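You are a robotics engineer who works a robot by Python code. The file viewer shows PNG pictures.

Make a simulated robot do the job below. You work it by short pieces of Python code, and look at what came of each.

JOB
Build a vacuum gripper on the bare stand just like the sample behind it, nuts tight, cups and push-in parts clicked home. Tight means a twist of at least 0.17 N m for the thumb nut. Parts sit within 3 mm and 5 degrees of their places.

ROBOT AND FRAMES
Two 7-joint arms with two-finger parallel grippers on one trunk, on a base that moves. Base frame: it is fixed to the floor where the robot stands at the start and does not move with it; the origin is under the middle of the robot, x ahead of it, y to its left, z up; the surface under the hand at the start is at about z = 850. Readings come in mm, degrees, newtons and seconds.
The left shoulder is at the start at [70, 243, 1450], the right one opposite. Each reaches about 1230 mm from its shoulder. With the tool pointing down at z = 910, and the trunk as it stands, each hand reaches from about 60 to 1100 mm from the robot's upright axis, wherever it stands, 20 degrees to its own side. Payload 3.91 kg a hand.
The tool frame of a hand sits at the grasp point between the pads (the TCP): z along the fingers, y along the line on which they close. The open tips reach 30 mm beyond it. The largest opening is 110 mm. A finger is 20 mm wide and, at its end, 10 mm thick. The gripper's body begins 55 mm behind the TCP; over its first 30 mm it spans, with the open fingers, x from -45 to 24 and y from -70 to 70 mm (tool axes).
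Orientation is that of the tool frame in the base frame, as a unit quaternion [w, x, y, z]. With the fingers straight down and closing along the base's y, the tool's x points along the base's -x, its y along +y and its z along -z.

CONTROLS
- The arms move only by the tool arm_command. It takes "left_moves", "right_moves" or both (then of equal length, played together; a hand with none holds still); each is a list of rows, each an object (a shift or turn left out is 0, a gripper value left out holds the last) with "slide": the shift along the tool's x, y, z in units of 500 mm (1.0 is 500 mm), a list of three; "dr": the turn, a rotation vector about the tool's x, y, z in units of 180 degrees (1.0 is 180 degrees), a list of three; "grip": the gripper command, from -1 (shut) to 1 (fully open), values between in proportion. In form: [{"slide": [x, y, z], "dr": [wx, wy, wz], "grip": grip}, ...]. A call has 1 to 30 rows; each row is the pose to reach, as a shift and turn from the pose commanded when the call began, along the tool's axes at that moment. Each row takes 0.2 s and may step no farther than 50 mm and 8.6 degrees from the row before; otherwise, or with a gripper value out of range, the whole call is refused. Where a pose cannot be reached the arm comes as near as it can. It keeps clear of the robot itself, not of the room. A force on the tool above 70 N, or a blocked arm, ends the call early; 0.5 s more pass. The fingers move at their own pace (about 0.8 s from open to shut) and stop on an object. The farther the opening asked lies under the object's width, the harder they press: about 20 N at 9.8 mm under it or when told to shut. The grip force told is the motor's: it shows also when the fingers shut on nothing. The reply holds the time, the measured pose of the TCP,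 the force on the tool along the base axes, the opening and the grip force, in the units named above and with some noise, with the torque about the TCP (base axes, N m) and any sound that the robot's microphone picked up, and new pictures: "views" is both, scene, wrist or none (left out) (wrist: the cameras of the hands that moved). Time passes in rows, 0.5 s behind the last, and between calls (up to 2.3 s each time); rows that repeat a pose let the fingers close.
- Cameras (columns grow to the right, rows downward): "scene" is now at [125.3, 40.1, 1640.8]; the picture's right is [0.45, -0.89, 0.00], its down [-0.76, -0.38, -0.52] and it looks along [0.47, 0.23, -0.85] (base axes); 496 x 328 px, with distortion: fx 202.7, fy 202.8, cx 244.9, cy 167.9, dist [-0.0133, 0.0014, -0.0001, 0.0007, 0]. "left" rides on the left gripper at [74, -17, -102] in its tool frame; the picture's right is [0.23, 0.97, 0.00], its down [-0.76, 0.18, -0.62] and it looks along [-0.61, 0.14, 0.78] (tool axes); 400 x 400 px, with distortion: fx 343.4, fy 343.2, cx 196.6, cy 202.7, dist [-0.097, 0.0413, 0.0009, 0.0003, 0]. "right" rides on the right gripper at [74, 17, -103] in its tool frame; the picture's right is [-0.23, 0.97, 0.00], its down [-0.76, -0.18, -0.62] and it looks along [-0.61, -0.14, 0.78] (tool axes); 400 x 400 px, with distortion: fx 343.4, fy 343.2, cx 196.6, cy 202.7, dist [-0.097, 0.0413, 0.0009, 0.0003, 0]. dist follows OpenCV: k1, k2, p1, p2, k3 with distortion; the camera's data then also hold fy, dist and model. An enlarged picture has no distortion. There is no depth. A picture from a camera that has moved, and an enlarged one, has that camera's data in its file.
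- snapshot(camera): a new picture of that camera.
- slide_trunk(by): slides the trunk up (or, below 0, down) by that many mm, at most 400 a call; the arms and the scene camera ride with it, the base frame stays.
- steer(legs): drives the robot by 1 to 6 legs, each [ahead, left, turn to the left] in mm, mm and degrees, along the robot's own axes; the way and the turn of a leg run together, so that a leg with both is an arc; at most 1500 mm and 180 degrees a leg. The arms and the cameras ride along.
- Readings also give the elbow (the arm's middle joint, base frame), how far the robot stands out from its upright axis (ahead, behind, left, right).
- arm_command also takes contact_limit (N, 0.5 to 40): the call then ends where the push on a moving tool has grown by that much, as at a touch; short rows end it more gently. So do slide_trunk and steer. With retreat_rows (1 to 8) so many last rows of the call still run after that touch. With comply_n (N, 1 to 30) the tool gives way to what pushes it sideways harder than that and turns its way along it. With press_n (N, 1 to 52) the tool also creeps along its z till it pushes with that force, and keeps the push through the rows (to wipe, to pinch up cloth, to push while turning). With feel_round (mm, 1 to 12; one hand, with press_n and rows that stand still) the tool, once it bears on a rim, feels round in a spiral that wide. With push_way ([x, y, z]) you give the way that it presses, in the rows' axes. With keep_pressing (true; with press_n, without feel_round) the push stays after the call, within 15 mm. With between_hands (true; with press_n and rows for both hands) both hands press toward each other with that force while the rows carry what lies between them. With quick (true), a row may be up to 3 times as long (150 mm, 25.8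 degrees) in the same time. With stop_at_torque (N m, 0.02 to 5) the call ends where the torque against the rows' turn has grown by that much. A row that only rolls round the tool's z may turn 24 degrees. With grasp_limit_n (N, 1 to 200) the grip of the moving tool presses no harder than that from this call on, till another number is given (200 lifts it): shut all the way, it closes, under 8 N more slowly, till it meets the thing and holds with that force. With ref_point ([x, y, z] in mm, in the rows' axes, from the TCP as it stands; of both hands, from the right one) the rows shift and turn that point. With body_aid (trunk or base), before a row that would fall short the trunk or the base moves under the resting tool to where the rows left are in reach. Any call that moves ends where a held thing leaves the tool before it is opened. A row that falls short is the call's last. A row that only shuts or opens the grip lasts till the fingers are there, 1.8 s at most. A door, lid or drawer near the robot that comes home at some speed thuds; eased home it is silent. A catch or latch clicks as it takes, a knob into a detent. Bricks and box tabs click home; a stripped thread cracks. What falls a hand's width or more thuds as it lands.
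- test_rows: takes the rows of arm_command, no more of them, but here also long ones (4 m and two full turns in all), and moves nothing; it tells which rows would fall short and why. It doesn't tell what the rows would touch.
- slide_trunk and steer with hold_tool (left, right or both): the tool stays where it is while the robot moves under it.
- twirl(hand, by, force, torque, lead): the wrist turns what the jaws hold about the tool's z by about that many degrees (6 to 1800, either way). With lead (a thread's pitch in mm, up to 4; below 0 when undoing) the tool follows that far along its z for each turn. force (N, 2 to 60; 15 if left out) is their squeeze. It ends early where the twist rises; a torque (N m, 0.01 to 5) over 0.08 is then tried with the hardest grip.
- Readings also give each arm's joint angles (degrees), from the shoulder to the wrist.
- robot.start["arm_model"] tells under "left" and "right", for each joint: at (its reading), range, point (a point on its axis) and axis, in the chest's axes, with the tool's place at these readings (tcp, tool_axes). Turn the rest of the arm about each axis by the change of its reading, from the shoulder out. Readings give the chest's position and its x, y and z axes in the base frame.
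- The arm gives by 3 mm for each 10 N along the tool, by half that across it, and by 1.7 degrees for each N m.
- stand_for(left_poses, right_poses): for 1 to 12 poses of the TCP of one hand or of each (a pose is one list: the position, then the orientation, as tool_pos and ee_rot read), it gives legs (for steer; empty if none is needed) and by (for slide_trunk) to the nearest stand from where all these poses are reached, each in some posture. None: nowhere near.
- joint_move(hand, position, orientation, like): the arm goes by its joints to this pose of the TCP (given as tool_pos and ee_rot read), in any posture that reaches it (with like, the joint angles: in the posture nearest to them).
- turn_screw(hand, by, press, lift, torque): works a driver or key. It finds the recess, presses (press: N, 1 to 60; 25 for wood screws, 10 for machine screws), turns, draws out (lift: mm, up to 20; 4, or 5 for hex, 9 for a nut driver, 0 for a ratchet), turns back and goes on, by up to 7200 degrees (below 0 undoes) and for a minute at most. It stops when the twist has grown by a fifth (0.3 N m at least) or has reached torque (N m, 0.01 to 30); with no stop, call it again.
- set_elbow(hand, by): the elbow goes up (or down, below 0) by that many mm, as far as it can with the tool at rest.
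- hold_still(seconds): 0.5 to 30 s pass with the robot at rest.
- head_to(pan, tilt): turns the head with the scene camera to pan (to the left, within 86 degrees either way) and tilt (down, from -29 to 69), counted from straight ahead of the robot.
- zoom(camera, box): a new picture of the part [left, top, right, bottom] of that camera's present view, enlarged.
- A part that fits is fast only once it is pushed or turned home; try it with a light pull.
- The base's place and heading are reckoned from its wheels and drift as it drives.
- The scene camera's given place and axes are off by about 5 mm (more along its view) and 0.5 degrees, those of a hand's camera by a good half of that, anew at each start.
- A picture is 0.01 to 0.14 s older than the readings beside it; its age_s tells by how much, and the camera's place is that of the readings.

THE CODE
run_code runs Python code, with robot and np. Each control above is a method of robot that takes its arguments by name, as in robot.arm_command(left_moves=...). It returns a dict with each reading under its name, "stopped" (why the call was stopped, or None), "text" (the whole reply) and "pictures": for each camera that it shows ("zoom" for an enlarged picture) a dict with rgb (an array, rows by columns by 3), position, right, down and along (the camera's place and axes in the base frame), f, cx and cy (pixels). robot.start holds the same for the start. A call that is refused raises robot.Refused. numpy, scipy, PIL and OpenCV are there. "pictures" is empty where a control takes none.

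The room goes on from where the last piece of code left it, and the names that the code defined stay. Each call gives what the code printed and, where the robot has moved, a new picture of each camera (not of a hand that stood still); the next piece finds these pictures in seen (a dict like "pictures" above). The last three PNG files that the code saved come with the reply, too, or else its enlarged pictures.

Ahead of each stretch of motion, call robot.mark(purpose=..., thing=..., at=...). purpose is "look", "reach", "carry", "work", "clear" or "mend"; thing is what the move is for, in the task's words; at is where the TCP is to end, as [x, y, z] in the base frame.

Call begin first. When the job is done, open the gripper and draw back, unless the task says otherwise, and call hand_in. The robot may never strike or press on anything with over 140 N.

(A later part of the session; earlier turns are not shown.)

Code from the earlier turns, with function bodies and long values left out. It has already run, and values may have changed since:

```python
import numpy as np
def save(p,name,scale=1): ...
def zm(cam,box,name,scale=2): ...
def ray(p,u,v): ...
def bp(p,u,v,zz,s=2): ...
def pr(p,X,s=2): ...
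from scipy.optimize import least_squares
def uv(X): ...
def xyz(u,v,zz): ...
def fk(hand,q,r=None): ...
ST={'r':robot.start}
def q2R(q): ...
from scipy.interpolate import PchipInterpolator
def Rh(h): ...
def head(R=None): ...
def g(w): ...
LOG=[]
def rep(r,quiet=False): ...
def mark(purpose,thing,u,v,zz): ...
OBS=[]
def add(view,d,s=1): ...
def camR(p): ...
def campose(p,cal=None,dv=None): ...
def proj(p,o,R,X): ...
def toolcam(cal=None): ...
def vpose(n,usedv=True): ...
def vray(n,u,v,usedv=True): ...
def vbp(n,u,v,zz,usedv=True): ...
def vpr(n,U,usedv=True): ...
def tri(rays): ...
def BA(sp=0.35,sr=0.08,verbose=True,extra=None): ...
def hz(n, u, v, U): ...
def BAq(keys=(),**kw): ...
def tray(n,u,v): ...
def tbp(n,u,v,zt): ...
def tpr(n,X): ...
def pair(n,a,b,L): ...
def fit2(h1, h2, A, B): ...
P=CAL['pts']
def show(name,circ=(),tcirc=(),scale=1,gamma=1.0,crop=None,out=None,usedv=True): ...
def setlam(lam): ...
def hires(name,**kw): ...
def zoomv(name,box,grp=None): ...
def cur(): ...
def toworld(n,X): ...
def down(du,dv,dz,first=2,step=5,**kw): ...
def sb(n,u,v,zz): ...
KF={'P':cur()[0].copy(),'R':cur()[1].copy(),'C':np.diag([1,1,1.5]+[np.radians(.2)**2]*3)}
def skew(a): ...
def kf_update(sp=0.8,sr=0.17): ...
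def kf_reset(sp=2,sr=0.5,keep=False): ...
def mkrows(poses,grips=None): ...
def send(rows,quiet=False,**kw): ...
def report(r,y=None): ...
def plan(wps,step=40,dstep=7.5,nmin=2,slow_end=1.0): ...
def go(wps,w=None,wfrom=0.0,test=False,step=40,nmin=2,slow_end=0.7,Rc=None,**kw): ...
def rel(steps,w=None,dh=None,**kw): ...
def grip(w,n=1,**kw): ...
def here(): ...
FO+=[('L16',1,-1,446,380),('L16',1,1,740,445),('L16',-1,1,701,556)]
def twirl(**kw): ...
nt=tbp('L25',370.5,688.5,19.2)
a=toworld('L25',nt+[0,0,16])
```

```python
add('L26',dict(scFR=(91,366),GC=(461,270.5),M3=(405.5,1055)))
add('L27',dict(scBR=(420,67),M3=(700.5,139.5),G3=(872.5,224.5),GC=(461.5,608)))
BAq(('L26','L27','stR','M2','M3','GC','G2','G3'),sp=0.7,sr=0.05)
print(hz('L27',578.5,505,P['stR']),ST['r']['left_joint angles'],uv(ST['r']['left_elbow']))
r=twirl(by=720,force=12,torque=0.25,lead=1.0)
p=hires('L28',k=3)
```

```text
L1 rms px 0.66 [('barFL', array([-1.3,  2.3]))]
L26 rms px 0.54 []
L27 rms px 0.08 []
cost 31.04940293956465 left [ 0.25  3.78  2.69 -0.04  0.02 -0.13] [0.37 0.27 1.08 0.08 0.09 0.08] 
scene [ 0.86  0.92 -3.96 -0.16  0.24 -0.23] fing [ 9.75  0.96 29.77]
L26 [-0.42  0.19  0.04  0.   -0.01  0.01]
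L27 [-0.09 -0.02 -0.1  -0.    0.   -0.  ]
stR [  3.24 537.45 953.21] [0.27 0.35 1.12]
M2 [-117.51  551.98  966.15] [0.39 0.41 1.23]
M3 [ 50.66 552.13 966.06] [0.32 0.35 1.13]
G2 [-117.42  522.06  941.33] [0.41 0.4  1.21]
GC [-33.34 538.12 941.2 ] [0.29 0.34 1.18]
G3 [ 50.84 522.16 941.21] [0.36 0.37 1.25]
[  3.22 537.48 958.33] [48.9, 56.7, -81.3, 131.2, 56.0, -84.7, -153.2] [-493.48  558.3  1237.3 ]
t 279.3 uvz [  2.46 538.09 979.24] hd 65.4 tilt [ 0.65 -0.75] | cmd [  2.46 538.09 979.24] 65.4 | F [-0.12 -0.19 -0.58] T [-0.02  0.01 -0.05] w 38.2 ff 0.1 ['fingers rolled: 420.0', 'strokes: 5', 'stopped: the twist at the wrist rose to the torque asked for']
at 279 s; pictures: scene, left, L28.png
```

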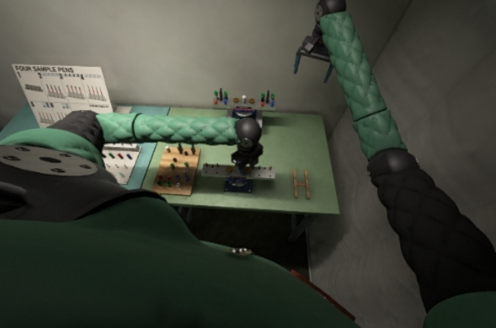

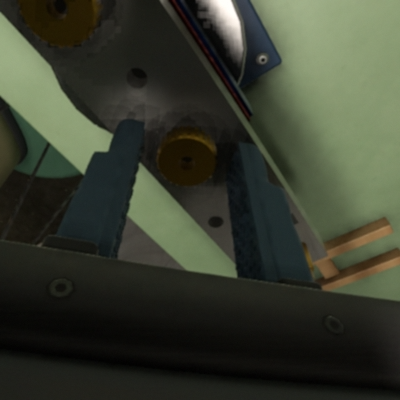

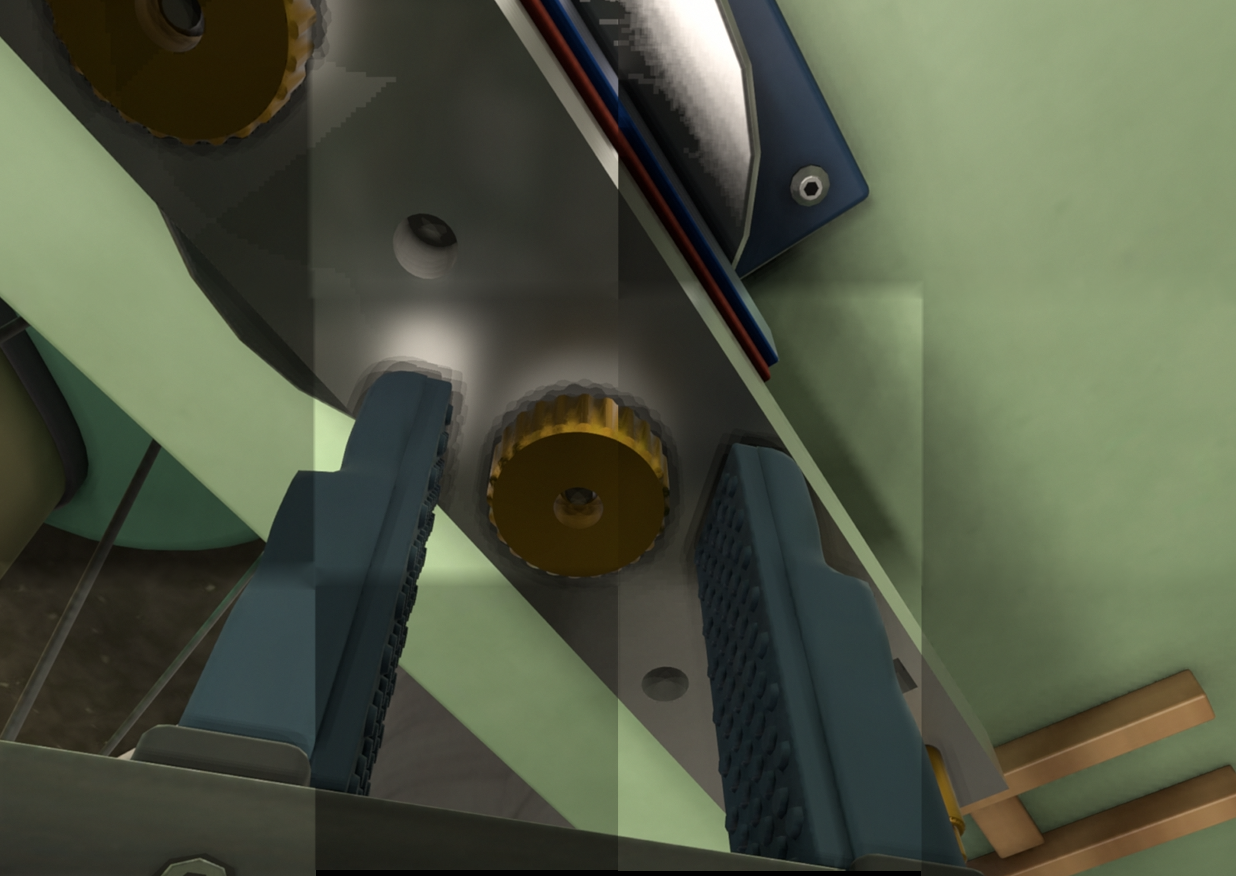

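```python
add('L28',dict(scBR=(811,188),GC=(425.5,245.5),G3=(665,684)))
add('s_p2',dict(),2)
BAq(('L28','M2','M3','GC','G2','G3','k1','k2','wh','bdBR'),sp=0.7,sr=0.05)
print('nutR',hz('L28',578,507.5,P['stR']))
for n,q in dict(M1=(102,235),M4=(886,280)).items(): print(n,sb('s_bar3',*q,966.1))
for n,q in dict(G1=(99,352.5),G4=(877,397.5),Q1=(179,280),Q2=(811,315.5),Q2a=(798,297),Q2b=(824,298),Q2c=(823.5,335),Q2d=(797.5,333.5)).items(): print(n,sb('s_bar3',*q,941.2))
def shz(n,u,v,U): return hz(n,(u+.5)/2-.5,(v+.5)/2-.5,U)
ZB=863.5
tops=dict(c1=('s_p2',(443,54),(467,98)),c2=('s_p2',(677,35),(697,80)),w1=('s_p2',(666,152),(679,182)),r1=('s_p2',(240,245),(253,266)),r2=('s_p2',(392,254),(402,275)),b1=('s_p2',(531,245),(552,282)),b2=('s_p2',(685,256),(702,293)),c3=('s_p2',(229,349),(259,393)),c4=('s_p2',(376,363),(403,407)),w2=('s_p2',(542,388),(559,417)),wh=('s_p1',(213,164),(247,232)),k1=('s_p1',(517,250),(531,284)),k2=('s_p1',(333,356),(350,387)))
for n,(vw,t,b) in tops.items():
    B=sb(vw,*b,ZB);print(n,B,shz(vw,*t,B))
print('fork2 base',[sb('s_p1',*q,ZB) for q in [(631,290),(663,291),(679,223)]],'fork1',[sb('s_p1',*q,ZB) for q in [(425,278),(458,279),(476,211)]])
add('s_p1',dict(f2a=(592,181),f2b=(643,114),f1a=(377,168),f1b=(430,101)),2)
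add('L0',dict(f2b=(261,309),f1b=(444,278)))
add('L1',dict(f2b=(1068,342)))
BAq(('f1b','f2b'),sp=0.7,sr=0.05)
```

```text
L1 rms px 0.67 [('barFL', array([-1.4,  2.3]))]
L28 rms px 0.27 []
cost 31.946299786375338 left [ 0.3   3.7   2.61 -0.07  0.02 -0.13] [0.36 0.26 1.07 0.08 0.09 0.08] 
scene [ 0.7   1.07 -4.05 -0.15  0.25 -0.23] fing [ 9.76  0.98 29.75]
L28 [ 0.34  0.43  0.23  0.   -0.01  0.  ]
k1 [-286.34  653.61  881.54] [0.57 0.51 1.52]
k2 [-329.73  615.64  880.78] [0.61 0.55 1.63]
wh [-372.8   667.11  896.4 ] [0.74 0.68 1.83]
bdBR [-227.52  693.02  864.17] [0.51 0.44 1.36]
M2 [-117.51  551.93  966.28] [0.38 0.41 1.22]
M3 [ 50.64 552.14 966.16] [0.3  0.35 1.12]
G2 [-117.41  522.02  941.46] [0.4  0.39 1.21]
GC [-33.33 538.13 941.19] [0.26 0.32 1.15]
G3 [ 50.82 522.2  941.35] [0.31 0.36 1.15]
nutR [  3.16 537.38 957.14]
M1 [-161.44  552.13  966.1 ]
M4 [ 94.79 552.25 966.1 ]
G1 [-161.44  522.02  941.2 ]
G4 [ 94.68 522.4  941.2 ]
Q1 [-139.26  551.66  941.2 ]
Q2 [ 72.74 552.17 941.2 ]
Q2a [ 68.3  559.09 941.2 ]
Q2b [ 77.   559.29 941.2 ]
Q2c [ 76.98 544.91 941.2 ]
Q2d [ 68.36 544.9  941.2 ]
c1 [-330.27  581.68  863.5 ] [-330.14  581.77  886.  ]
c2 [-268.8   591.72  863.5 ] [-268.81  591.71  886.54]
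w1 [-266.86  559.43  863.5 ] [-266.61  559.59  879.22]
r1 [-374.    526.27  863.5 ] [-373.68  526.59  874.51]
r2 [-333.95  526.29  863.5 ] [-333.38  526.79  874.25]
b1 [-293.88  526.92  863.5 ] [-293.86  526.94  883.77]
b2 [-253.62  526.37  863.5 ] [-253.4   526.52  883.63]
c3 [-362.04  489.51  863.5 ] [-361.49  490.07  887.52]
c4 [-323.8   488.07  863.5 ] [-323.27  488.57  887.77]
w2 [-282.9   487.97  863.5 ] [-282.78  488.07  880.14]
wh [-373.31  667.4   863.5 ] [-372.92  667.68  895.94]
k1 [-286.84  654.87  863.5 ] [-286.83  654.87  880.35]
k2 [-330.4   616.16  863.5 ] [-330.57  616.04  879.48]
fork2 base [array([-257.62,  654.78,  863.5 ]), array([-248.34,  655.08,  863.5 ]), array([-248.3 ,  679.37,  863.5 ])] fork1 [array([-317.84,  654.84,  863.5 ]), array([-308.25,  655.15,  863.5 ]), array([-308.43,  679.53,  863.5 ])]
L1 rms px 0.66 [('barFL', array([-1.4,  2.4]))]
cost 33.07291760081995 left [ 0.31  3.7   2.61 -0.06  0.02 -0.13] [0.36 0.26 1.07 0.08 0.09 0.08] 
scene [ 0.84  0.73 -4.18 -0.17  0.24 -0.22] fing [ 9.76  0.99 29.76]
f2b [-247.8   679.03  916.25] [0.59 0.46 1.42]
f1b [-308.04  679.34  915.95] [0.68 0.54 1.56]
at 279 s; pictures: none, as the robot has not moved
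```

```python
ZT=941.2
SRC=dict(w1=[-266.4,559.0,881],w2=[-282.5,487.6,881],k1=[-286.3,653.6,881],k2=[-329.7,615.6,881],f1=[-313,667,916],f2=[-252.9,666.8,916],wh=[-372.8,667.1,896.4],
 c1=[-329.9,581.3,887.5],c2=[-268.4,591.2,887.5],c3=[-361.4,489.6,887.5],c4=[-323.1,488.1,887.5],r1=[-373.5,526.2,875.5],r2=[-333.3,526.3,875.5],b1=[-293.5,526.4,884.5],b2=[-253.2,526.1,884.5])
DST=dict(M1=(-161.45,552.0),M2=(-117.5,551.95),M3=(50.65,552.15),M4=(94.7,552.2),Q1=(-139.45,552.0),Q2=(72.7,552.15),G1=(-161.45,522.0),G2=(-117.4,522.0),G3=(50.8,522.2),G4=(94.75,522.3),GC=(-33.33,538.1))
# obstacles: (u,v,half u,half v,top)
OB={n:(s[0],s[1])+((5,12.5) if n[0]=='f' else (10,10) if n[0]=='c' else (8,8))+(s[2],) for n,s in SRC.items()}
OB.update(bar=(-33.3,538.1,146.5,25,ZT),nutL=(-68.8,537.5,12.5,12.5,957.2),nutR=(3.2,537.4,12.5,12.5,957.2),board=(-312,573,86,120,863.5),sample=(-45,885,160,75,1060))
for m in ('M1','M2','M3','M4'): OB[m]=DST[m]+(4.2,4.2,966.2)
def handpts(w,held=None):
    pts=[]
    for sy in(-1,1):
        for x in(-10,-5,0,5,10):
            for y,zz in((0,30),(5,30),(10.5,28),(0,15),(10.5,15),(14.5,0),(0,0),(14.5,-20),(14.5,-40)): pts.append((x,sy*(w/2+y),zz))
    for x in np.linspace(-45,24,8):
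        for y in np.linspace(-70,70,15): pts.append((x,y,-55))
    for x in(55,74,95):
        for y in(-37,-17,3): pts.append((x,y,-82))
    if held: pts+=[(held[0]*np.cos(a),held[0]*np.sin(a),zz) for a in np.arange(8)*np.pi/4 for zz in(held[1],30)]
    return np.array(pts,float)
def clearance(Q,w,held=None,skip=()):
    Q=np.vstack([here(),Q]);Q=np.vstack([np.linspace(Q[i],Q[i+1],8) for i in range(len(Q)-1)]);H=handpts(w,held);out={}
    for q in Q:
        W=H@Rh(q[3]-23+90).T;W=np.c_[W[:,0],W[:,1],W[:,2]]+q[:3]
        for n,(a,b,ha,hb,t) in OB.items():
            if n in skip: continue
            d=np.linalg.norm(np.maximum(0,np.c_[np.abs(W[:,0]-a)-ha,np.abs(W[:,1]-b)-hb,W[:,2]-t]),axis=1).min()
            if d<out.get(n,(1e9,))[0]: out[n]=(round(float(d),1),q.round(0).tolist())
    return sorted(out.items(),key=lambda a:a[1][0])[:3]
print(uv(Rh(113)[:,0]),Rh(113-23+90)[:,0])
def safe(wps,w,held=None,skip=(),need=3,**kw):
    c=clearance(plan(wps,step=kw.get('step',40),slow_end=0.7),w,held,skip);print(c)
    assert c[0][1][0]>=need,'too close'
s=SRC['w1'];u0,v0,z0,h0=here()
wps=[(u0,v0,z0+22,h0),(-50,541,1014,h0+10),(-190,554,1012,108),(s[0]+3,s[1],960,113),(s[0],s[1],921,113)]
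safe(wps,38,need=5)
mark('reach','white spacer',s[0],s[1],898)
r=go(wps,w=27,wfrom=0.3)
p=hires('L29',k=3)
```

```text
[-1. -0.  0.] [-1.  0.  0.]
[('nutR', (1.3, [2.0, 538.0, 986.0, 65.0])), ('c2', (3.5, [-266.0, 559.0, 921.0, 113.0])), ('b2', (6.6, [-266.0, 559.0, 921.0, 113.0]))]
Traceback (most recent call last):
  File "code58", line 36, in <module>
    safe(wps,38,need=5)
    ~~~~^^^^^^^^^^^^^^^
  File "code58", line 33, in safe
    assert c[0][1][0]>=need,'too close'
           ^^^^^^^^^^^^^^^^
AssertionError: too close
at 279 s; pictures: none, as the robot has not moved
```

```python
def static_clear(q,w,obs,skip=()):
    H=handpts(w);W=H@Rh(q[3]+67).T+q[:3];out=[]
    for n,(a,b,ha,hb,t) in obs.items():
        if n in skip: continue
        if ha==hb: d=np.hypot(np.maximum(0,np.hypot(W[:,0]-a,W[:,1]-b)-ha),np.maximum(0,W[:,2]-t)).min()
        else: d=np.linalg.norm(np.maximum(0,np.c_[np.abs(W[:,0]-a)-ha,np.abs(W[:,1]-b)-hb,W[:,2]-t]),axis=1).min()
        out.append((round(float(d),1),n))
    return min(out)
obs=dict(OB)
for n,w,zz in [('w1',27,898),('k1',27,898),('k2',27,898),('w2',27,898),('f2',20,925),('f1',20,925),('c2',30,898),('c1',30,898),('c4',30,898),('c3',30,898),('b2',25,898),('r2',25,897),('wh',26,905),('b1',25,898),('r1',25,897)]:
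    print(n,[(h,)+static_clear(np.array(SRC[n][:2]+[zz,h]),w,obs,(n,'board')) for h in (113,135,158,180,203)]);obs.pop(n)
```

```text
w1 [(113, 0.0, 'c2'), (135, 0.0, 'c2'), (158, 1.4, 'c2'), (180, 7.2, 'b2'), (203, 14.8, 'b1')]
k1 [(113, 11.7, 'f1'), (135, 1.9, 'f1'), (158, 0.0, 'f1'), (180, 0.0, 'f1'), (203, 0.0, 'f1')]
k2 [(113, 0.3, 'c1'), (135, 0.0, 'c1'), (158, 4.4, 'c1'), (180, 11.7, 'c1'), (203, 17.7, 'c1')]
w2 [(113, 6.8, 'b1'), (135, 8.1, 'b1'), (158, 6.8, 'b1'), (180, 4.6, 'c4'), (203, 6.6, 'c4')]
f2 [(113, 45.1, 'f1'), (135, 38.2, 'f1'), (158, 32.0, 'f1'), (180, 30.0, 'f1'), (203, 31.9, 'f1')]
f1 [(113, 42.8, 'wh'), (135, 37.5, 'wh'), (158, 30.9, 'wh'), (180, 29.1, 'wh'), (203, 31.3, 'wh')]
c2 [(113, 31.1, 'b2'), (135, 23.8, 'bar'), (158, 17.3, 'bar'), (180, 25.1, 'c1'), (203, 22.4, 'bar')]
c1 [(113, 21.5, 'r2'), (135, 19.9, 'r2'), (158, 25.2, 'r2'), (180, 31.5, 'b1'), (203, 38.2, 'b1')]
c4 [(113, 4.7, 'r2'), (135, 5.7, 'r2'), (158, 5.1, 'r2'), (180, 0.9, 'c3'), (203, 2.9, 'c3')]
c3 [(113, 3.3, 'r1'), (135, 5.2, 'r1'), (158, 3.6, 'r1'), (180, 11.0, 'r1'), (203, 18.8, 'r1')]
b2 [(113, 24.7, 'b1'), (135, 19.3, 'b1'), (158, 11.2, 'b1'), (180, 7.2, 'b1'), (203, 9.3, 'b1')]
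r2 [(113, 24.3, 'b1'), (135, 19.0, 'b1'), (158, 10.9, 'b1'), (180, 6.7, 'b1'), (203, 8.8, 'b1')]
wh [(113, 103.4, 'b1'), (135, 103.2, 'r1'), (158, 109.7, 'r1'), (180, 114.8, 'b1'), (203, 116.0, 'b1')]
b1 [(113, 63.1, 'r1'), (135, 56.6, 'r1'), (158, 34.7, 'bar'), (180, 33.8, 'bar'), (203, 45.3, 'bar')]
r1 [(113, 149.1, 'bar'), (135, 131.0, 'bar'), (158, 113.0, 'bar'), (180, 112.2, 'bar'), (203, 124.2, 'bar')]
at 279 s; pictures: none, as the robot has not moved
```

```python
s=SRC['w1'];u0,v0,z0,h0=here()
wps=[(u0,v0,z0+20,h0),(-40,541,1014,h0+25),(-190,554,1010,170),(s[0]+2,s[1],960,200),(s[0],s[1],921,203)]
safe(wps,30,need=5,skip=('nutR',))
go(wps,test=True)
mark('reach','white spacer',s[0],s[1],898)
r=go(wps,w=28,wfrom=0.3)
p=hires('L29',k=3)
```

```text
[('bar', (8.0, [2.0, 538.0, 979.0, 65.0])), ('w1', (12.2, [-266.0, 559.0, 921.0, 203.0])), ('c2', (13.0, [-266.0, 559.0, 921.0, 203.0]))]
[[   2.46  538.09  994.17   65.37]
 [  -5.46  538.61 1008.06   70.11]
 [ -17.55  539.42 1011.76   77.3 ]
 [ -29.78  540.26 1013.51   84.49]
 [ -42.32  541.17 1014.     91.68]
 [ -54.99  542.17 1013.97   98.86]
 [ -67.65  543.24 1013.88  106.05]
 [ -80.36  544.36 1013.73  113.24]
 [ -93.17  545.53 1013.52  120.43]
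 [-106.17  546.73 1013.25  127.62]
 [-119.41  547.96 1012.9   134.81]
 [-132.97  549.21 1012.47  142.  ]
 [-146.91  550.46 1011.97  149.19]
 [-161.29  551.7  1011.38  156.38]
 [-176.18  552.92 1010.69  163.57]
 [-191.68  554.13 1009.88  170.75]
 [-209.69  555.44 1005.88  177.94]
 [-229.38  556.82  997.65  185.13]
 [-248.51  558.1   984.97  192.23]
 [-261.96  558.91  968.1   198.17]
 [-265.65  559.    945.82  201.55]
 [-266.3   559.    929.57  202.56]
 [-266.4   559.    921.    203.  ]]
23 every row is in reach
t 284.4 uvz [-266.74  559.11  922.36] hd 202.6 tilt [-0.08  0.38] | cmd [-266.6   559.47  921.95] 202.8 | F [ 0.57 -0.46  0.4 ] T [-0.02  0.01 -0.01] w 28.0 ff 0.0 []
at 284 s; pictures: scene, left, L29.png
```

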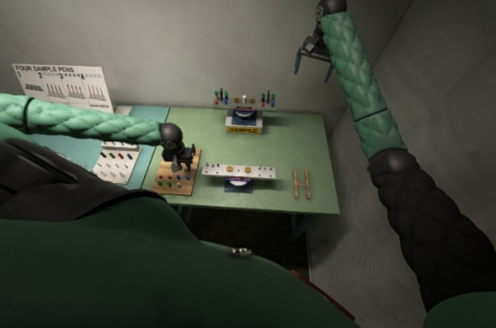

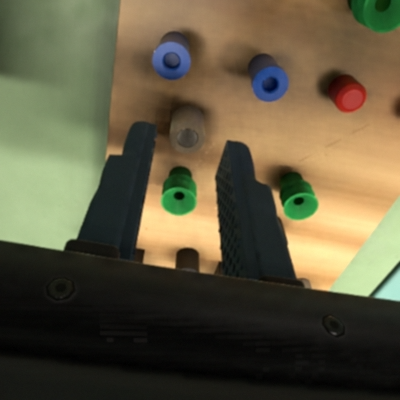

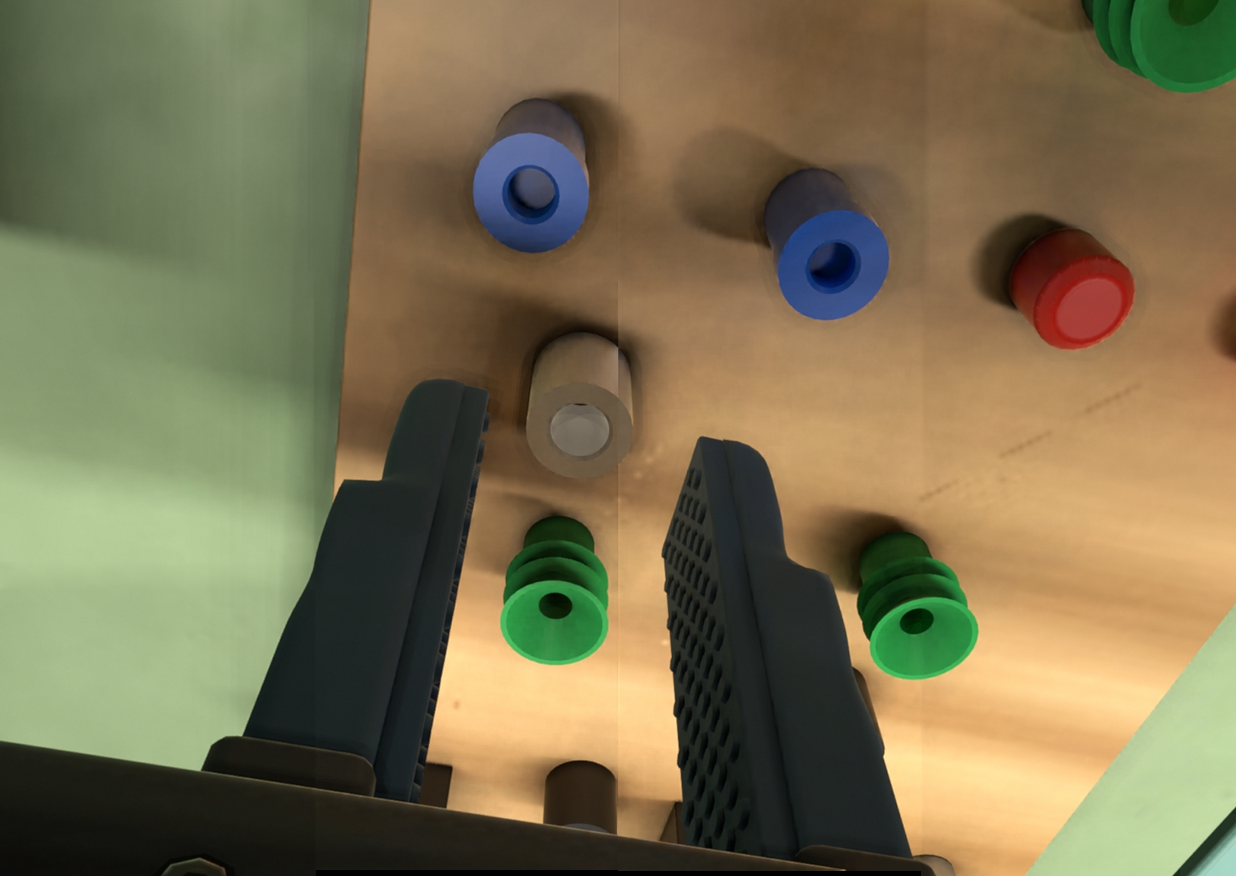

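```python
add('s_p2',dict(c1=(443,54),c2=(677,35),w1=(665.5,151.5),r1=(239.5,243),r2=(391,252.5),b1=(531,246),b2=(684.5,256.5),c3=(229,349),c4=(376,363),w2=(542,388.5)),2)
add('s_p1',dict(c1=(297,447),c2=(528,428),w1=(515,542)),2)
add('L29',dict(w1=(580,429.7),b2=(531.5,194),b1=(833,266.5),r2=(1089,308),c2=(554.5,623.5),c1=(924,639)))
FO+=[('L29',1,-1,489,391),('L29',1,1,699,436),('L29',-1,1,664,549)]
BAq(('L29','w1','b1','b2','r2','c1','c2'),sp=0.6,sr=0.05)
print('dia w',np.linalg.norm(vbp('L29',527,430,P['w1'][2])-vbp('L29',633,430,P['w1'][2])),np.linalg.norm(vbp('L29',550,430,P['w1'][2])-vbp('L29',609.5,430,P['w1'][2])))
print('cup',np.linalg.norm(vbp('L29',501,622,P['c2'][2])-vbp('L29',608,622,P['c2'][2])),'blue',np.linalg.norm(vbp('L29',473,193,P['b2'][2])-vbp('L29',589,193,P['b2'][2])))
```

```text
L1 rms px 0.66 [('barFL', array([-1.3,  2.3]))]
L29 rms px 0.19 []
cost 37.97676905368411 left [ 0.3   3.7   2.59 -0.05  0.03 -0.14] [0.32 0.24 1.04 0.07 0.08 0.07] 
scene [ 1.29  0.43 -4.66 -0.19  0.2  -0.21] fing [ 9.76  0.98 29.77]
L29 [ 0.36 -0.39 -0.1  -0.   -0.01  0.  ]
c1 [-329.97  581.04  887.42] [1.15 2.01 2.89]
c2 [-268.28  590.66  888.58] [0.74 0.74 1.64]
w1 [-265.39  556.98  884.35] [0.67 0.71 1.77]
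r2 [-331.73  524.33  880.39] [0.47 1.11 1.99]
b1 [-292.24  524.52  888.12] [0.55 0.94 2.19]
b2 [-252.44  524.52  887.45] [0.5  0.52 1.62]
dia w 15.723516725245577 8.82592959438115
cup 17.69382707128139 blue 14.479891857367845
at 284 s; pictures: none, as the robot has not moved
```

```python
def cylfit(view,top,foot,footr,zb=864.0):
    e=vbp(view,*foot,zb);o=uv(vpose(view)[0])
    def f(t):
        c=vbp(view,*top,t);return np.linalg.norm(c[:2]-e[:2])-footr
    zs=np.arange(870,900,.1);vals=np.array([f(t) for t in zs]);i=np.where(np.diff(np.sign(vals))!=0)[0];return [vbp(view,*top,zs[j]) for j in i]
print('w1',cylfit('L29',(580,429.7),(583,332),8))
print('b2',cylfit('L29',(531.5,194),(541,99),6.5),'b1',cylfit('L29',(833,266.5),(805,169),6.5))
print('r2',cylfit('L29',(1089,308),(1045,232),7),'c2',cylfit('L29',(554.5,623.5),(559,516),6))
print('foot widths',np.linalg.norm(vbp('L29',495,142,864)-vbp('L29',586,142,864)),np.linalg.norm(vbp('L29',524,545,864)-vbp('L29',594,548,864)))
cs=[]
for n,rr,rb in (('w1',8,8),('b2',7.25,6.5),('b1',7.25,6.5),('r2',7,7),('c2',9,6),('c1',9,6)): cs+=[(P[n],rr),(np.r_[P[n][:2],864],rb)]
show('L29',circ=cs,crop=(440,60,1160,700),scale=2,out='o')
```

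```text
w1 [array([-265.66,  558.44,  881.5 ])]
b2 [array([-252.43,  525.18,  885.3 ])] b1 [array([-292.95,  525.29,  885.6 ])]
r2 [array([-333.19,  525.07,  877.9 ]), array([-321.61,  519.21,  898.6 ])] c2 [array([-268.39,  591.5 ,  887.5 ])]
foot widths 12.960309214960551 12.949028679042852
at 284 s; pictures: o.png
```

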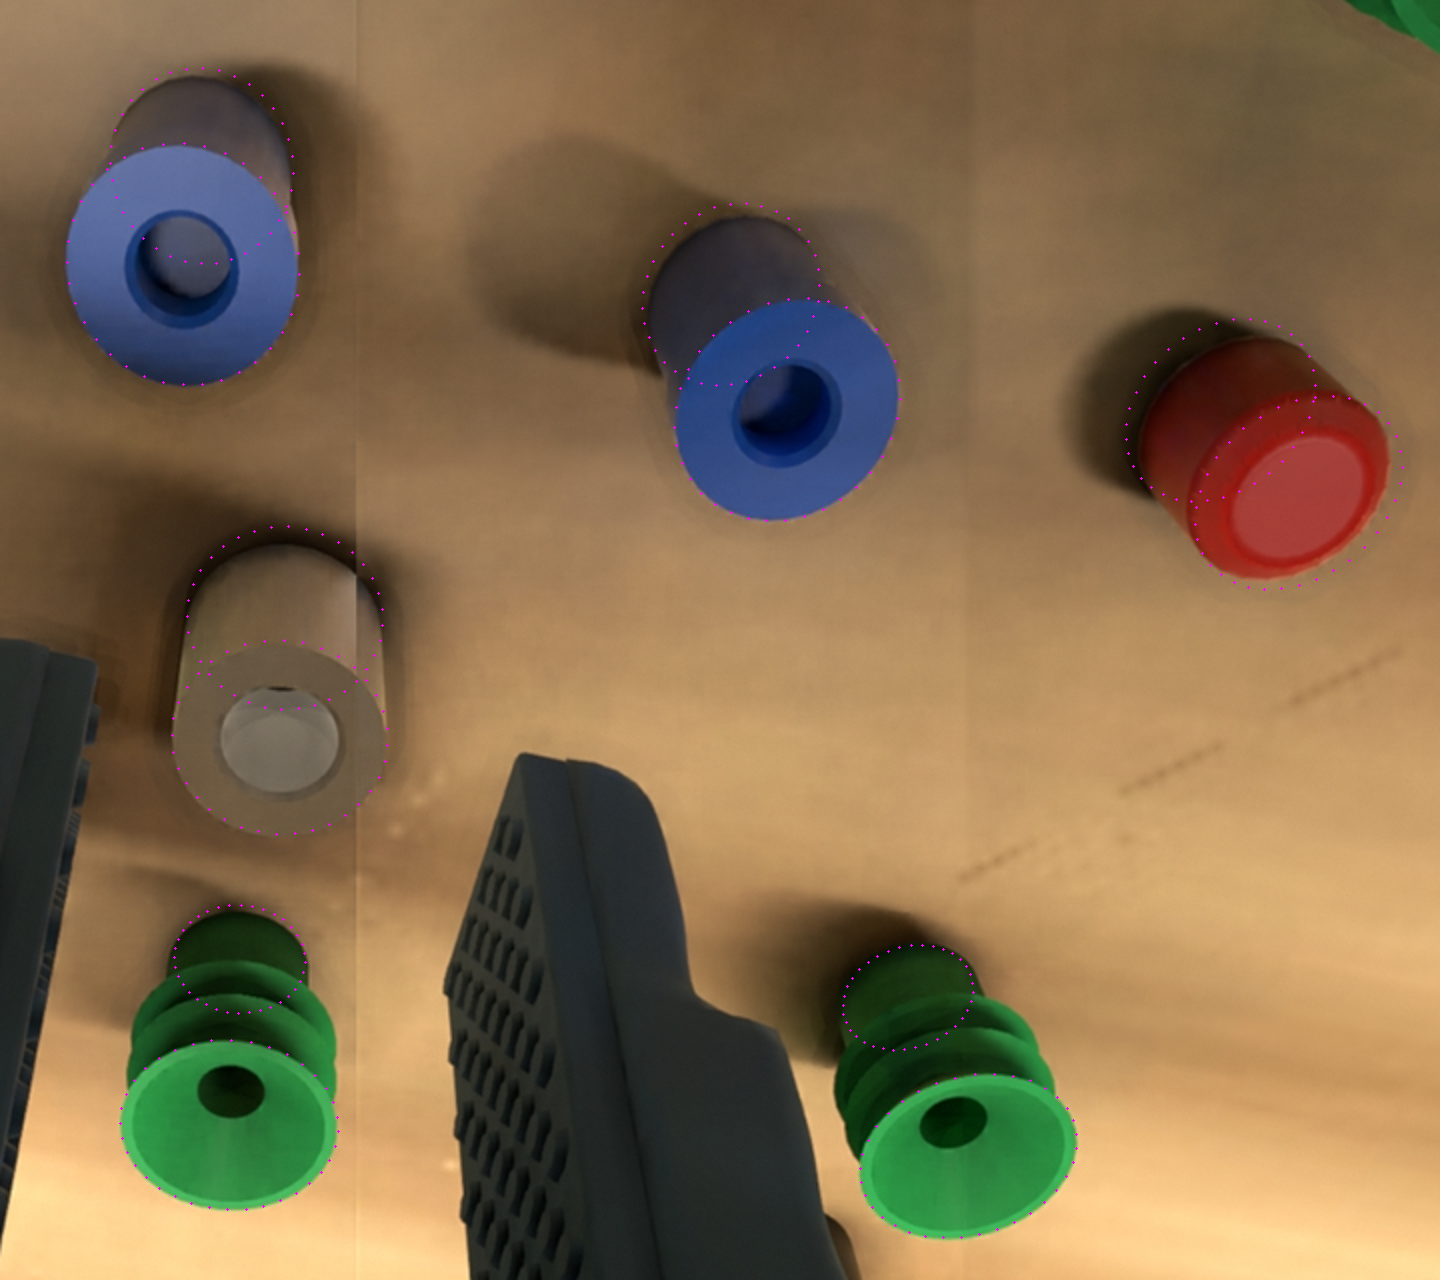

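```python
HZ=dict(w=881.7,k=881.7,b=885.5,r=878,c=887.8)
def extra(X): return np.array([(X[n][2]-HZ[n[0]])/0.5 for n in X if len(n)==2 and n[0] in HZ and n[1].isdigit()])
def ba(*keys): BAq(keys,sp=0.6,sr=0.05,extra=extra)
ba('L29','w1','b1','b2','r2','c1','c2','k1','k2')
s=P['w1']
r=go([(s[0],s[1],898.5,203)],step=20)
r=grip(0);OB.pop('w1')
p=hires('L30',k=4,region=(100,90,290,230),show=False);zg=uv(cur()[0])[2]
d=DST['M4'];zb=zg-864
wps=[(s[0],s[1],925,203),(-200,575,1018,203),(d[0]-25,d[1]+5,1020,203),(d[0],d[1],966.2+zb+7,203)]
safe(wps,16,held=(8,zb),need=4,skip=('board',))
mark('carry','white spacer',d[0],d[1],ZT+zb)
r=go(wps)
p=hires('L31',k=4,region=(60,0,340,260))
```

```text
L1 rms px 0.67 [('barFL', array([-1.4,  2.3]))]
L29 rms px 0.27 []
cost 40.247247838523045 left [ 0.2   3.74  3.17 -0.04  0.04 -0.14] [0.3  0.23 0.56 0.07 0.08 0.07] 
scene [ 1.88  0.91 -4.33 -0.18  0.17 -0.21] fing [ 9.75  0.94 30.21]
L29 [ 0.49  0.   -0.46 -0.   -0.01 -0.01]
k1 [-286.36  653.24  881.66] [0.43 0.42 0.44]
k2 [-329.73  615.21  881.53] [0.49 0.46 0.46]
c1 [-329.56  580.47  887.78] [0.48 0.61 0.49]
c2 [-268.53  590.92  887.7 ] [0.49 0.46 0.46]
w1 [-265.92  558.1   881.9 ] [0.45 0.43 0.48]
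r2 [-332.77  525.09  878.11] [0.43 0.56 0.48]
b1 [-293.04  525.38  885.57] [0.41 0.46 0.48]
b2 [-252.78  525.15  885.59] [0.4  0.38 0.46]
t 285.7 uvz [-265.86  559.06  897.98] hd 203.0 tilt [-0.02  0.04] | cmd [-265.89  558.49  898.31] 203.0 | F [-0.95  0.84  0.5 ] T [ 0.    0.01 -0.01] w 28.0 ff 0.2 []
t 286.5 uvz [-265.94  558.62  898.16] hd 203.0 tilt [ 0.11 -0.04] | cmd [-265.9   558.51  898.24] 203.0 | F [0.17 0.07 0.  ] T [0.02 0.01 0.  ] w 14.7 ff 20.1 []
[('M4', (7.3, [95.0, 552.0, 1007.0, 203.0])), ('c2', (12.7, [-266.0, 559.0, 898.0, 203.0])), ('b1', (13.8, [-266.0, 558.0, 912.0, 203.0]))]
t 289.7 uvz [  95.07  552.41 1007.47] hd 202.9 tilt [0.   0.03] | cmd [  94.84  552.26 1007.4 ] 203.0 | F [ 0.64  0.49 -0.1 ] T [ 0.04  0.02 -0.02] w 14.7 ff 19.7 []
at 290 s; pictures: scene, left, L31.png
```

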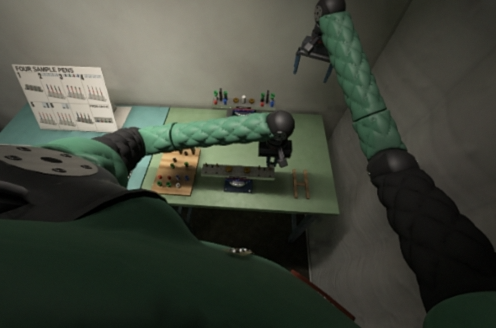

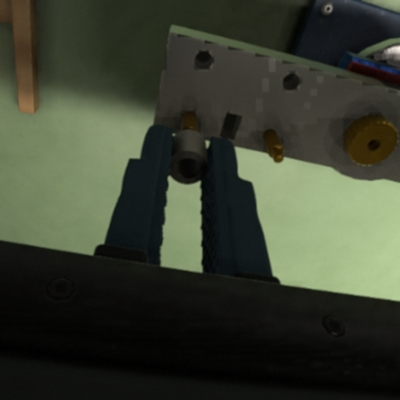

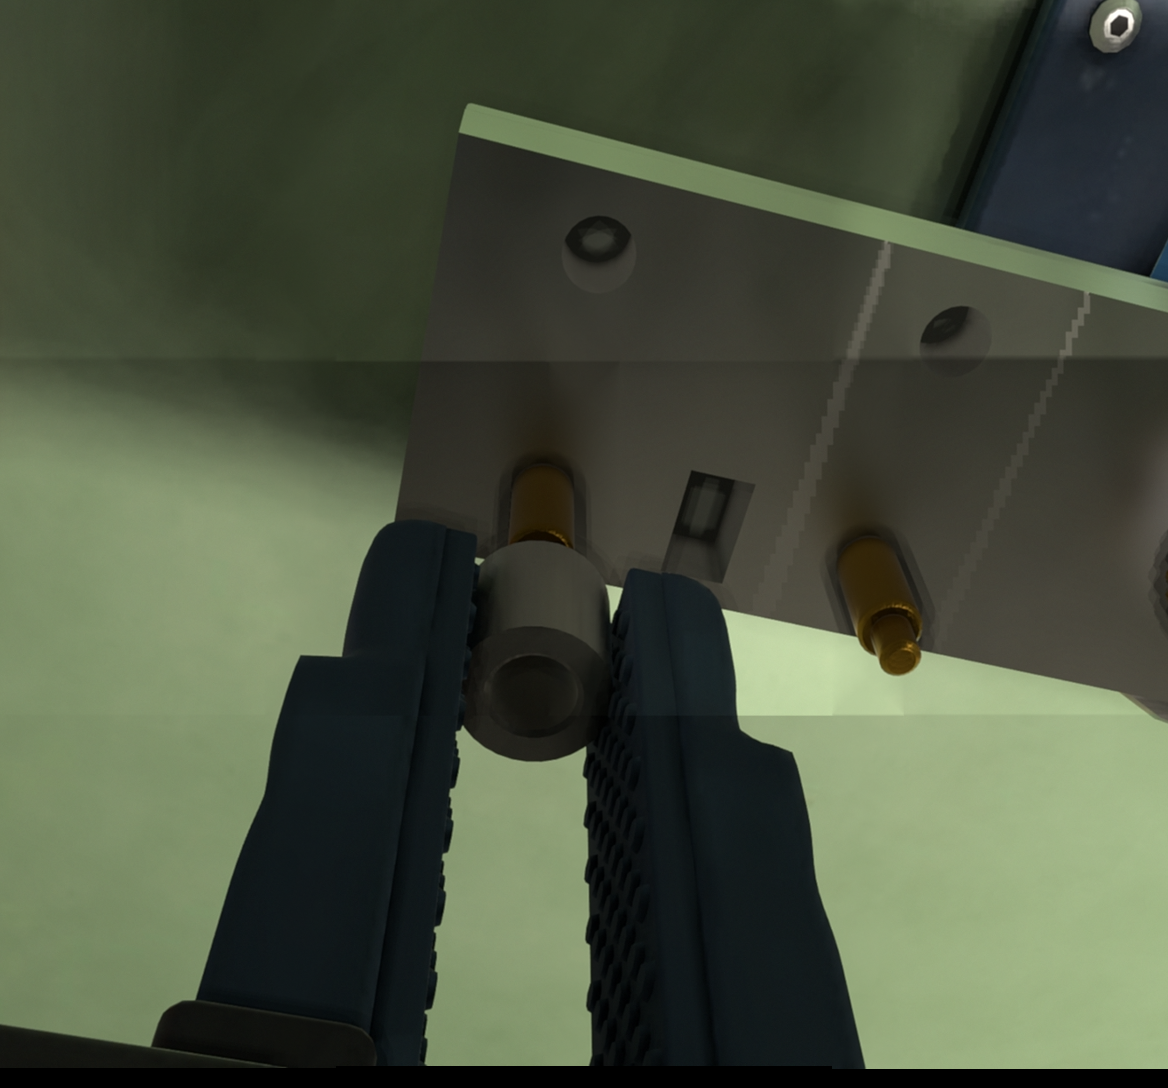

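```python
add('L31',dict(G4=(599,254),G3=(955.5,341),M3=(901,660),scFR=(1119,25)))
ba('L31','G3','G4','M3','M2','G2','GC')
def updDST():
    global ZT
    ZT=np.mean([P[n][2] for n in('G2','G3','GC')])
    nom=dict(M1=(-128.1,14),M2=(-84.1,14),M3=(84.1,14),M4=(128.1,14),Q1=(-106.1,14),Q2=(106.1,14),G1=(-128.1,-16),G2=(-84.1,-16),G3=(84.1,-16),G4=(128.1,-16),GC=(0,0))
    ns=[n for n in nom if n in P]
    def m(x,n): c,s=np.cos(x[2]),np.sin(x[2]);return np.array([x[0]+c*nom[n][0]-s*nom[n][1],x[1]+s*nom[n][0]+c*nom[n][1]])
    x=least_squares(lambda x:np.ravel([m(x,n)-P[n][:2] for n in ns]),[-33,538,0]).x
    for n in nom: DST[n]=tuple(m(x,n))
    print('bar',x[:2],np.degrees(x[2]).round(2),ZT.round(2),'max res',max(np.abs(m(x,n)-P[n][:2]).max() for n in ns).round(2))
updDST()
def offset(view,px,zt,L,dst):
    nt=tbp(view,*px,zt);a=toworld(view,nt+[0,0,L]);e=np.array(DST[dst])-a[:2]
    c=uv(KF['P']+KF['R']@(nt+[0,0,L]))
    print('in tool',nt,'bottom at',a,'error',e,'error by cmd',np.array(DST[dst])-c[:2]);return nt,e,np.array(DST[dst])-c[:2]
nt,e,ec=offset('L31',(536,695.5),zg-P['w1'][2],18,'M4')
show('L31',circ=[(DST['M4']+(ZT,),4)],tcirc=[(nt,8),(nt+[0,0,18],8)],crop=(400,420,700,800),scale=2,gamma=0.6,out='o')
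```

```text
L1 rms px 0.67 [('barFL', array([-1.3,  2.4]))]
L31 rms px 0.38 []
cost 41.374186933934006 left [ 0.23  3.66  3.17 -0.06  0.05 -0.16] [0.29 0.21 0.56 0.06 0.07 0.07] 
scene [ 1.91  1.   -4.25 -0.17  0.16 -0.22] fing [ 9.75  0.96 30.3 ]
L31 [-0.43 -0.31 -0.15 -0.01  0.01  0.01]
M2 [-117.57  551.98  965.81] [0.35 0.34 0.81]
M3 [ 50.64 552.25 965.59] [0.25 0.25 0.65]
G2 [-117.47  522.05  940.93] [0.38 0.33 0.79]
GC [-33.33 538.19 940.66] [0.23 0.25 0.69]
G3 [ 50.8  522.24 940.7 ] [0.24 0.27 0.67]
G4 [ 94.79 522.22 940.94] [0.51 0.4  1.66]
bar [-33.38 538.13] 0.07 940.76 max res 0.08
in tool [ 0.96  0.15 16.25] bottom at [ 95.03 550.95 973.06] error [-0.33  1.33] error by cmd [0.02 0.98]
at 290 s; pictures: o.png
```

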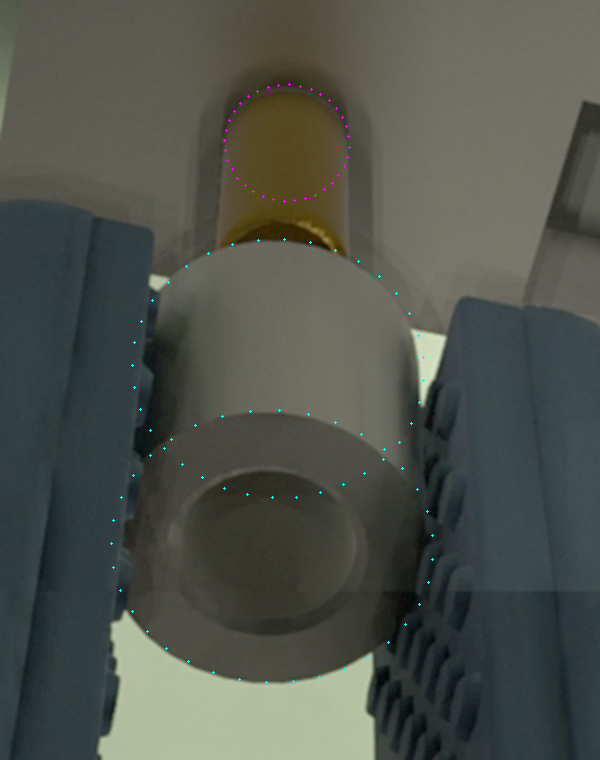

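```python
r=down(-0.15,1.15,-35.5,first=3,contact_limit=6)
print('bottom',uv(cur()[0])[2]-zb)
p=hires('L32',k=4,region=(100,60,300,230))
```

```text
t 292.1 uvz [ 93.82 554.08 973.98] hd 203.0 tilt [ 0.06 -0.1 ] | cmd [ 94.47 553.6  973.98] 203.0 | F [ 0.36 -1.46  1.6 ] T [-0.01 -0.02 -0.02] w 14.7 ff 19.7 ["stopped in row 8 (left hand): the force on the tool changed by as much as was asked; the commanded pose now lies on the row's line, as far along as the tool got"]
bottom 939.8214422852125
at 292 s; pictures: scene, left, L32.png
```

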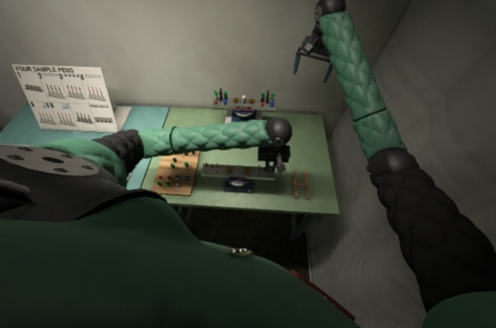

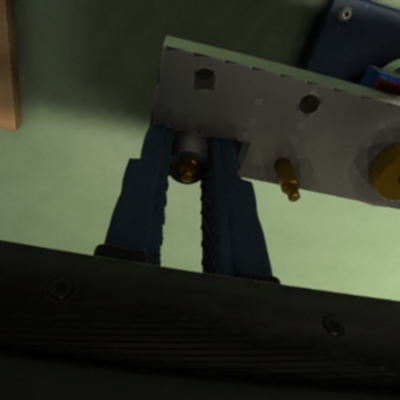

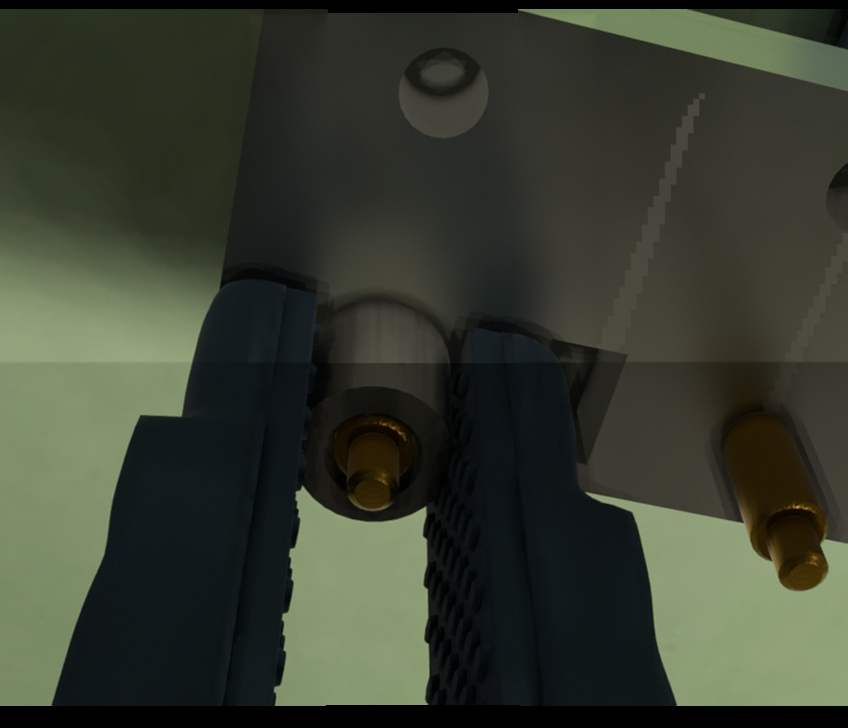

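```python
def leave(thing,w,n=1):
    u0,v0,z0,h0=here();mark('clear',thing,u0,v0,z0);return grip(w,n)
def fetch(thing,s,zpre,zg,hd,w,ztravel,lift=22,via=None,need=4,skip=(),wfrom=0.3):
    u0,v0,z0,h0=here();D=np.array([s[0]-u0,s[1]-v0]);L=np.linalg.norm(D);e=D/L
    hm=lambda f:h0+(hd-h0)*f
    wps=[(u0,v0,z0+lift,h0),(u0+e[0]*min(45,L*.25),v0+e[1]*min(45,L*.25),ztravel,hm(.15))]
    if u0>-170: 
        f=min(0.8,(-185-u0)/D[0]) 
        if f*L>min(45,L*.25)+15: wps.append((u0+D[0]*f,v0+D[1]*f,ztravel,hm(f)))
    if via: wps=wps[:1]+via
    wps+=[(s[0]-e[0]*3,s[1]-e[1]*3,zpre+35,hm(.98)),(s[0],s[1],zpre,hd)]
    safe(wps,w,need=need,skip=('board',)+tuple(skip))
    mark('reach',thing,s[0],s[1],zg)
    return go(wps,w=w,wfrom=wfrom)
r=leave('white spacer',26);OB['M4']=DST['M4']+(8,8,966)
r=fetch('black spacer',P['k2'],921,898.5,203,27,1012,skip=('M4',))
p=hires('L33',k=3)
```

```text
t 293.0 uvz [ 93.95 554.14 973.98] hd 203.0 tilt [ 0.09 -0.16] | cmd [ 94.35 553.74 973.98] 203.0 | F [ 0.01 -0.21  0.28] T [ 0.    0.   -0.05] w 25.6 ff 0.0 []
[('bar', (2.8, [94.0, 554.0, 974.0, 203.0])), ('M3', (7.2, [84.0, 555.0, 1000.0, 203.0])), ('k2', (11.4, [-330.0, 615.0, 921.0, 203.0]))]
Traceback (most recent call last):
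  File "code66", line 17, in <module>
    r=fetch('black spacer',P['k2'],921,898.5,203,27,1012,skip=('M4',))
  File "code66", line 13, in fetch
    safe(wps,w,need=need,skip=('board',)+tuple(skip))
    ~~~~^^^^^^^^^^^^^^^^^^^^^^^^^^^^^^^^^^^^^^^^^^^^^
  File "code58", line 33, in safe
    assert c[0][1][0]>=need,'too close'
           ^^^^^^^^^^^^^^^^
AssertionError: too close
at 293 s; pictures: scene, left
```

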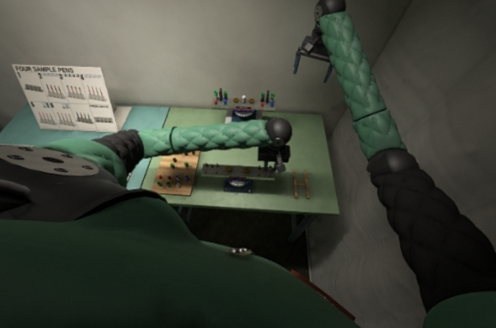

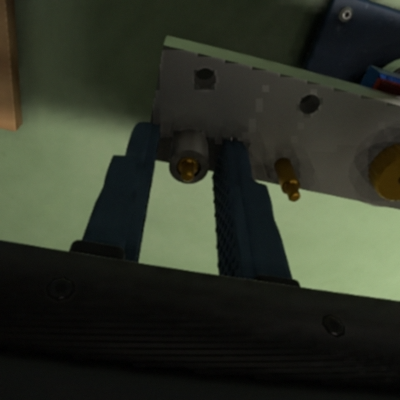

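```python
def clearance(Q,w,held=None,skip=()):
    h=np.array(here());Q=np.vstack([h,Q]);Q=np.vstack([np.linspace(Q[i],Q[i+1],8) for i in range(len(Q)-1)]);H=handpts(w,held);out={}
    for q in Q:
        if np.hypot(*(q[:2]-h[:2]))<0.5 and abs(q[3]-h[3])<1: continue
        W=H@Rh(q[3]+67).T+q[:3]
        for n,(a,b,ha,hb,t) in OB.items():
            if n in skip: continue
            if ha==hb: d=np.hypot(np.maximum(0,np.hypot(W[:,0]-a,W[:,1]-b)-ha),np.maximum(0,W[:,2]-t)).min()
            else: d=np.linalg.norm(np.maximum(0,np.c_[np.abs(W[:,0]-a)-ha,np.abs(W[:,1]-b)-hb,W[:,2]-t]),axis=1).min()
            if d<out.get(n,(1e9,))[0]: out[n]=(round(float(d),1),q.round(0).tolist())
    return sorted(out.items(),key=lambda a:a[1][0])[:3]
r=fetch('black spacer',P['k2'],921,898.5,203,27,1016,lift=32)
p=hires('L33',k=3)
```

```text
[('M4', (1.7, [91.0, 554.0, 996.0, 203.0])), ('k2', (11.4, [-330.0, 615.0, 921.0, 203.0])), ('M3', (11.4, [89.0, 555.0, 999.0, 203.0]))]
Traceback (most recent call last):
  File "code67", line 13, in <module>
    r=fetch('black spacer',P['k2'],921,898.5,203,27,1016,lift=32)
  File "code66", line 13, in fetch
    safe(wps,w,need=need,skip=('board',)+tuple(skip))
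    ~~~~^^^^^^^^^^^^^^^^^^^^^^^^^^^^^^^^^^^^^^^^^^^^^
  File "code58", line 33, in safe
    assert c[0][1][0]>=need,'too close'
           ^^^^^^^^^^^^^^^^
AssertionError: too close
at 293 s; pictures: none, as the robot has not moved
```

```python
def plan(wps,step=40,dstep=7.8,nmin=2,slow_end=1.0):
    W=np.array([here()]+[list(w) for w in wps],float)
    d=np.maximum(np.linalg.norm(np.diff(W[:,:3],axis=0),axis=1)/step,np.abs(np.diff(W[:,3]))/dstep)+1e-6
    s=np.r_[0,np.cumsum(d)];f=PchipInterpolator(s,W,axis=0)
    ss=np.linspace(0,s[-1],800);Q=f(ss)
    dl=np.linalg.norm(np.diff(Q[:,:3],axis=0),axis=1)+1e-9
    dd=np.maximum(dl/step,np.abs(np.diff(Q[:,3]))/dstep)+1e-9
    L=np.r_[0,np.cumsum(dd)];A=np.r_[0,np.cumsum(dl)]
    at=lambda a:np.stack([np.interp(a,A,Q[:,i]) for i in range(3)],1)
    a0=np.clip(A,10,max(10,A[-1]-10))
    kap=np.linalg.norm(at(a0-10)-2*at(a0)+at(a0+10),axis=1)/100 if A[-1]>25 else 0*A
    vc=np.clip(np.sqrt(8*1.6/np.maximum(kap,1e-5)),13,step)/step
    vc=vc/np.clip(np.r_[dl,dl[-1]]/step/np.r_[dd,dd[-1]],0.2,1)
    v=np.minimum(1,vc);v[0]=min(v[0],0.2);v[-1]=min(v[-1],0.13)
    for i in range(1,len(v)): v[i]=min(v[i],np.sqrt(v[i-1]**2+0.9*dd[i-1]))
    for i in range(len(v)-2,-1,-1): v[i]=min(v[i],np.sqrt(v[i+1]**2+0.7*slow_end*dd[i]))
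    T=np.r_[0,np.cumsum(dd/(0.5*(v[1:]+v[:-1])))]
    n=max(nmin,int(np.ceil(T[-1])))
    return f(np.interp(np.linspace(0,T[-1],n+1)[1:],T,ss))
r=fetch('black spacer',P['k2'],921,898.5,203,27,1018,lift=32)
print(len(LOG[-1]['rows']))
p=hires('L33',k=3)
```

```text
[('k2', (11.4, [-330.0, 615.0, 921.0, 203.0])), ('M4', (12.2, [92.0, 554.0, 1008.0, 203.0])), ('c1', (17.7, [-330.0, 615.0, 921.0, 203.0]))]
t 296.8 uvz [-329.94  615.48  922.36] hd 202.8 tilt [-0.08 -0.08] | cmd [-329.86  615.39  921.8 ] 203.0 | F [ 1.01  0.33 -0.2 ] T [-0.04 -0.02  0.02] w 26.5 ff 0.1 []
17
at 297 s; pictures: scene, left, L33.png
```

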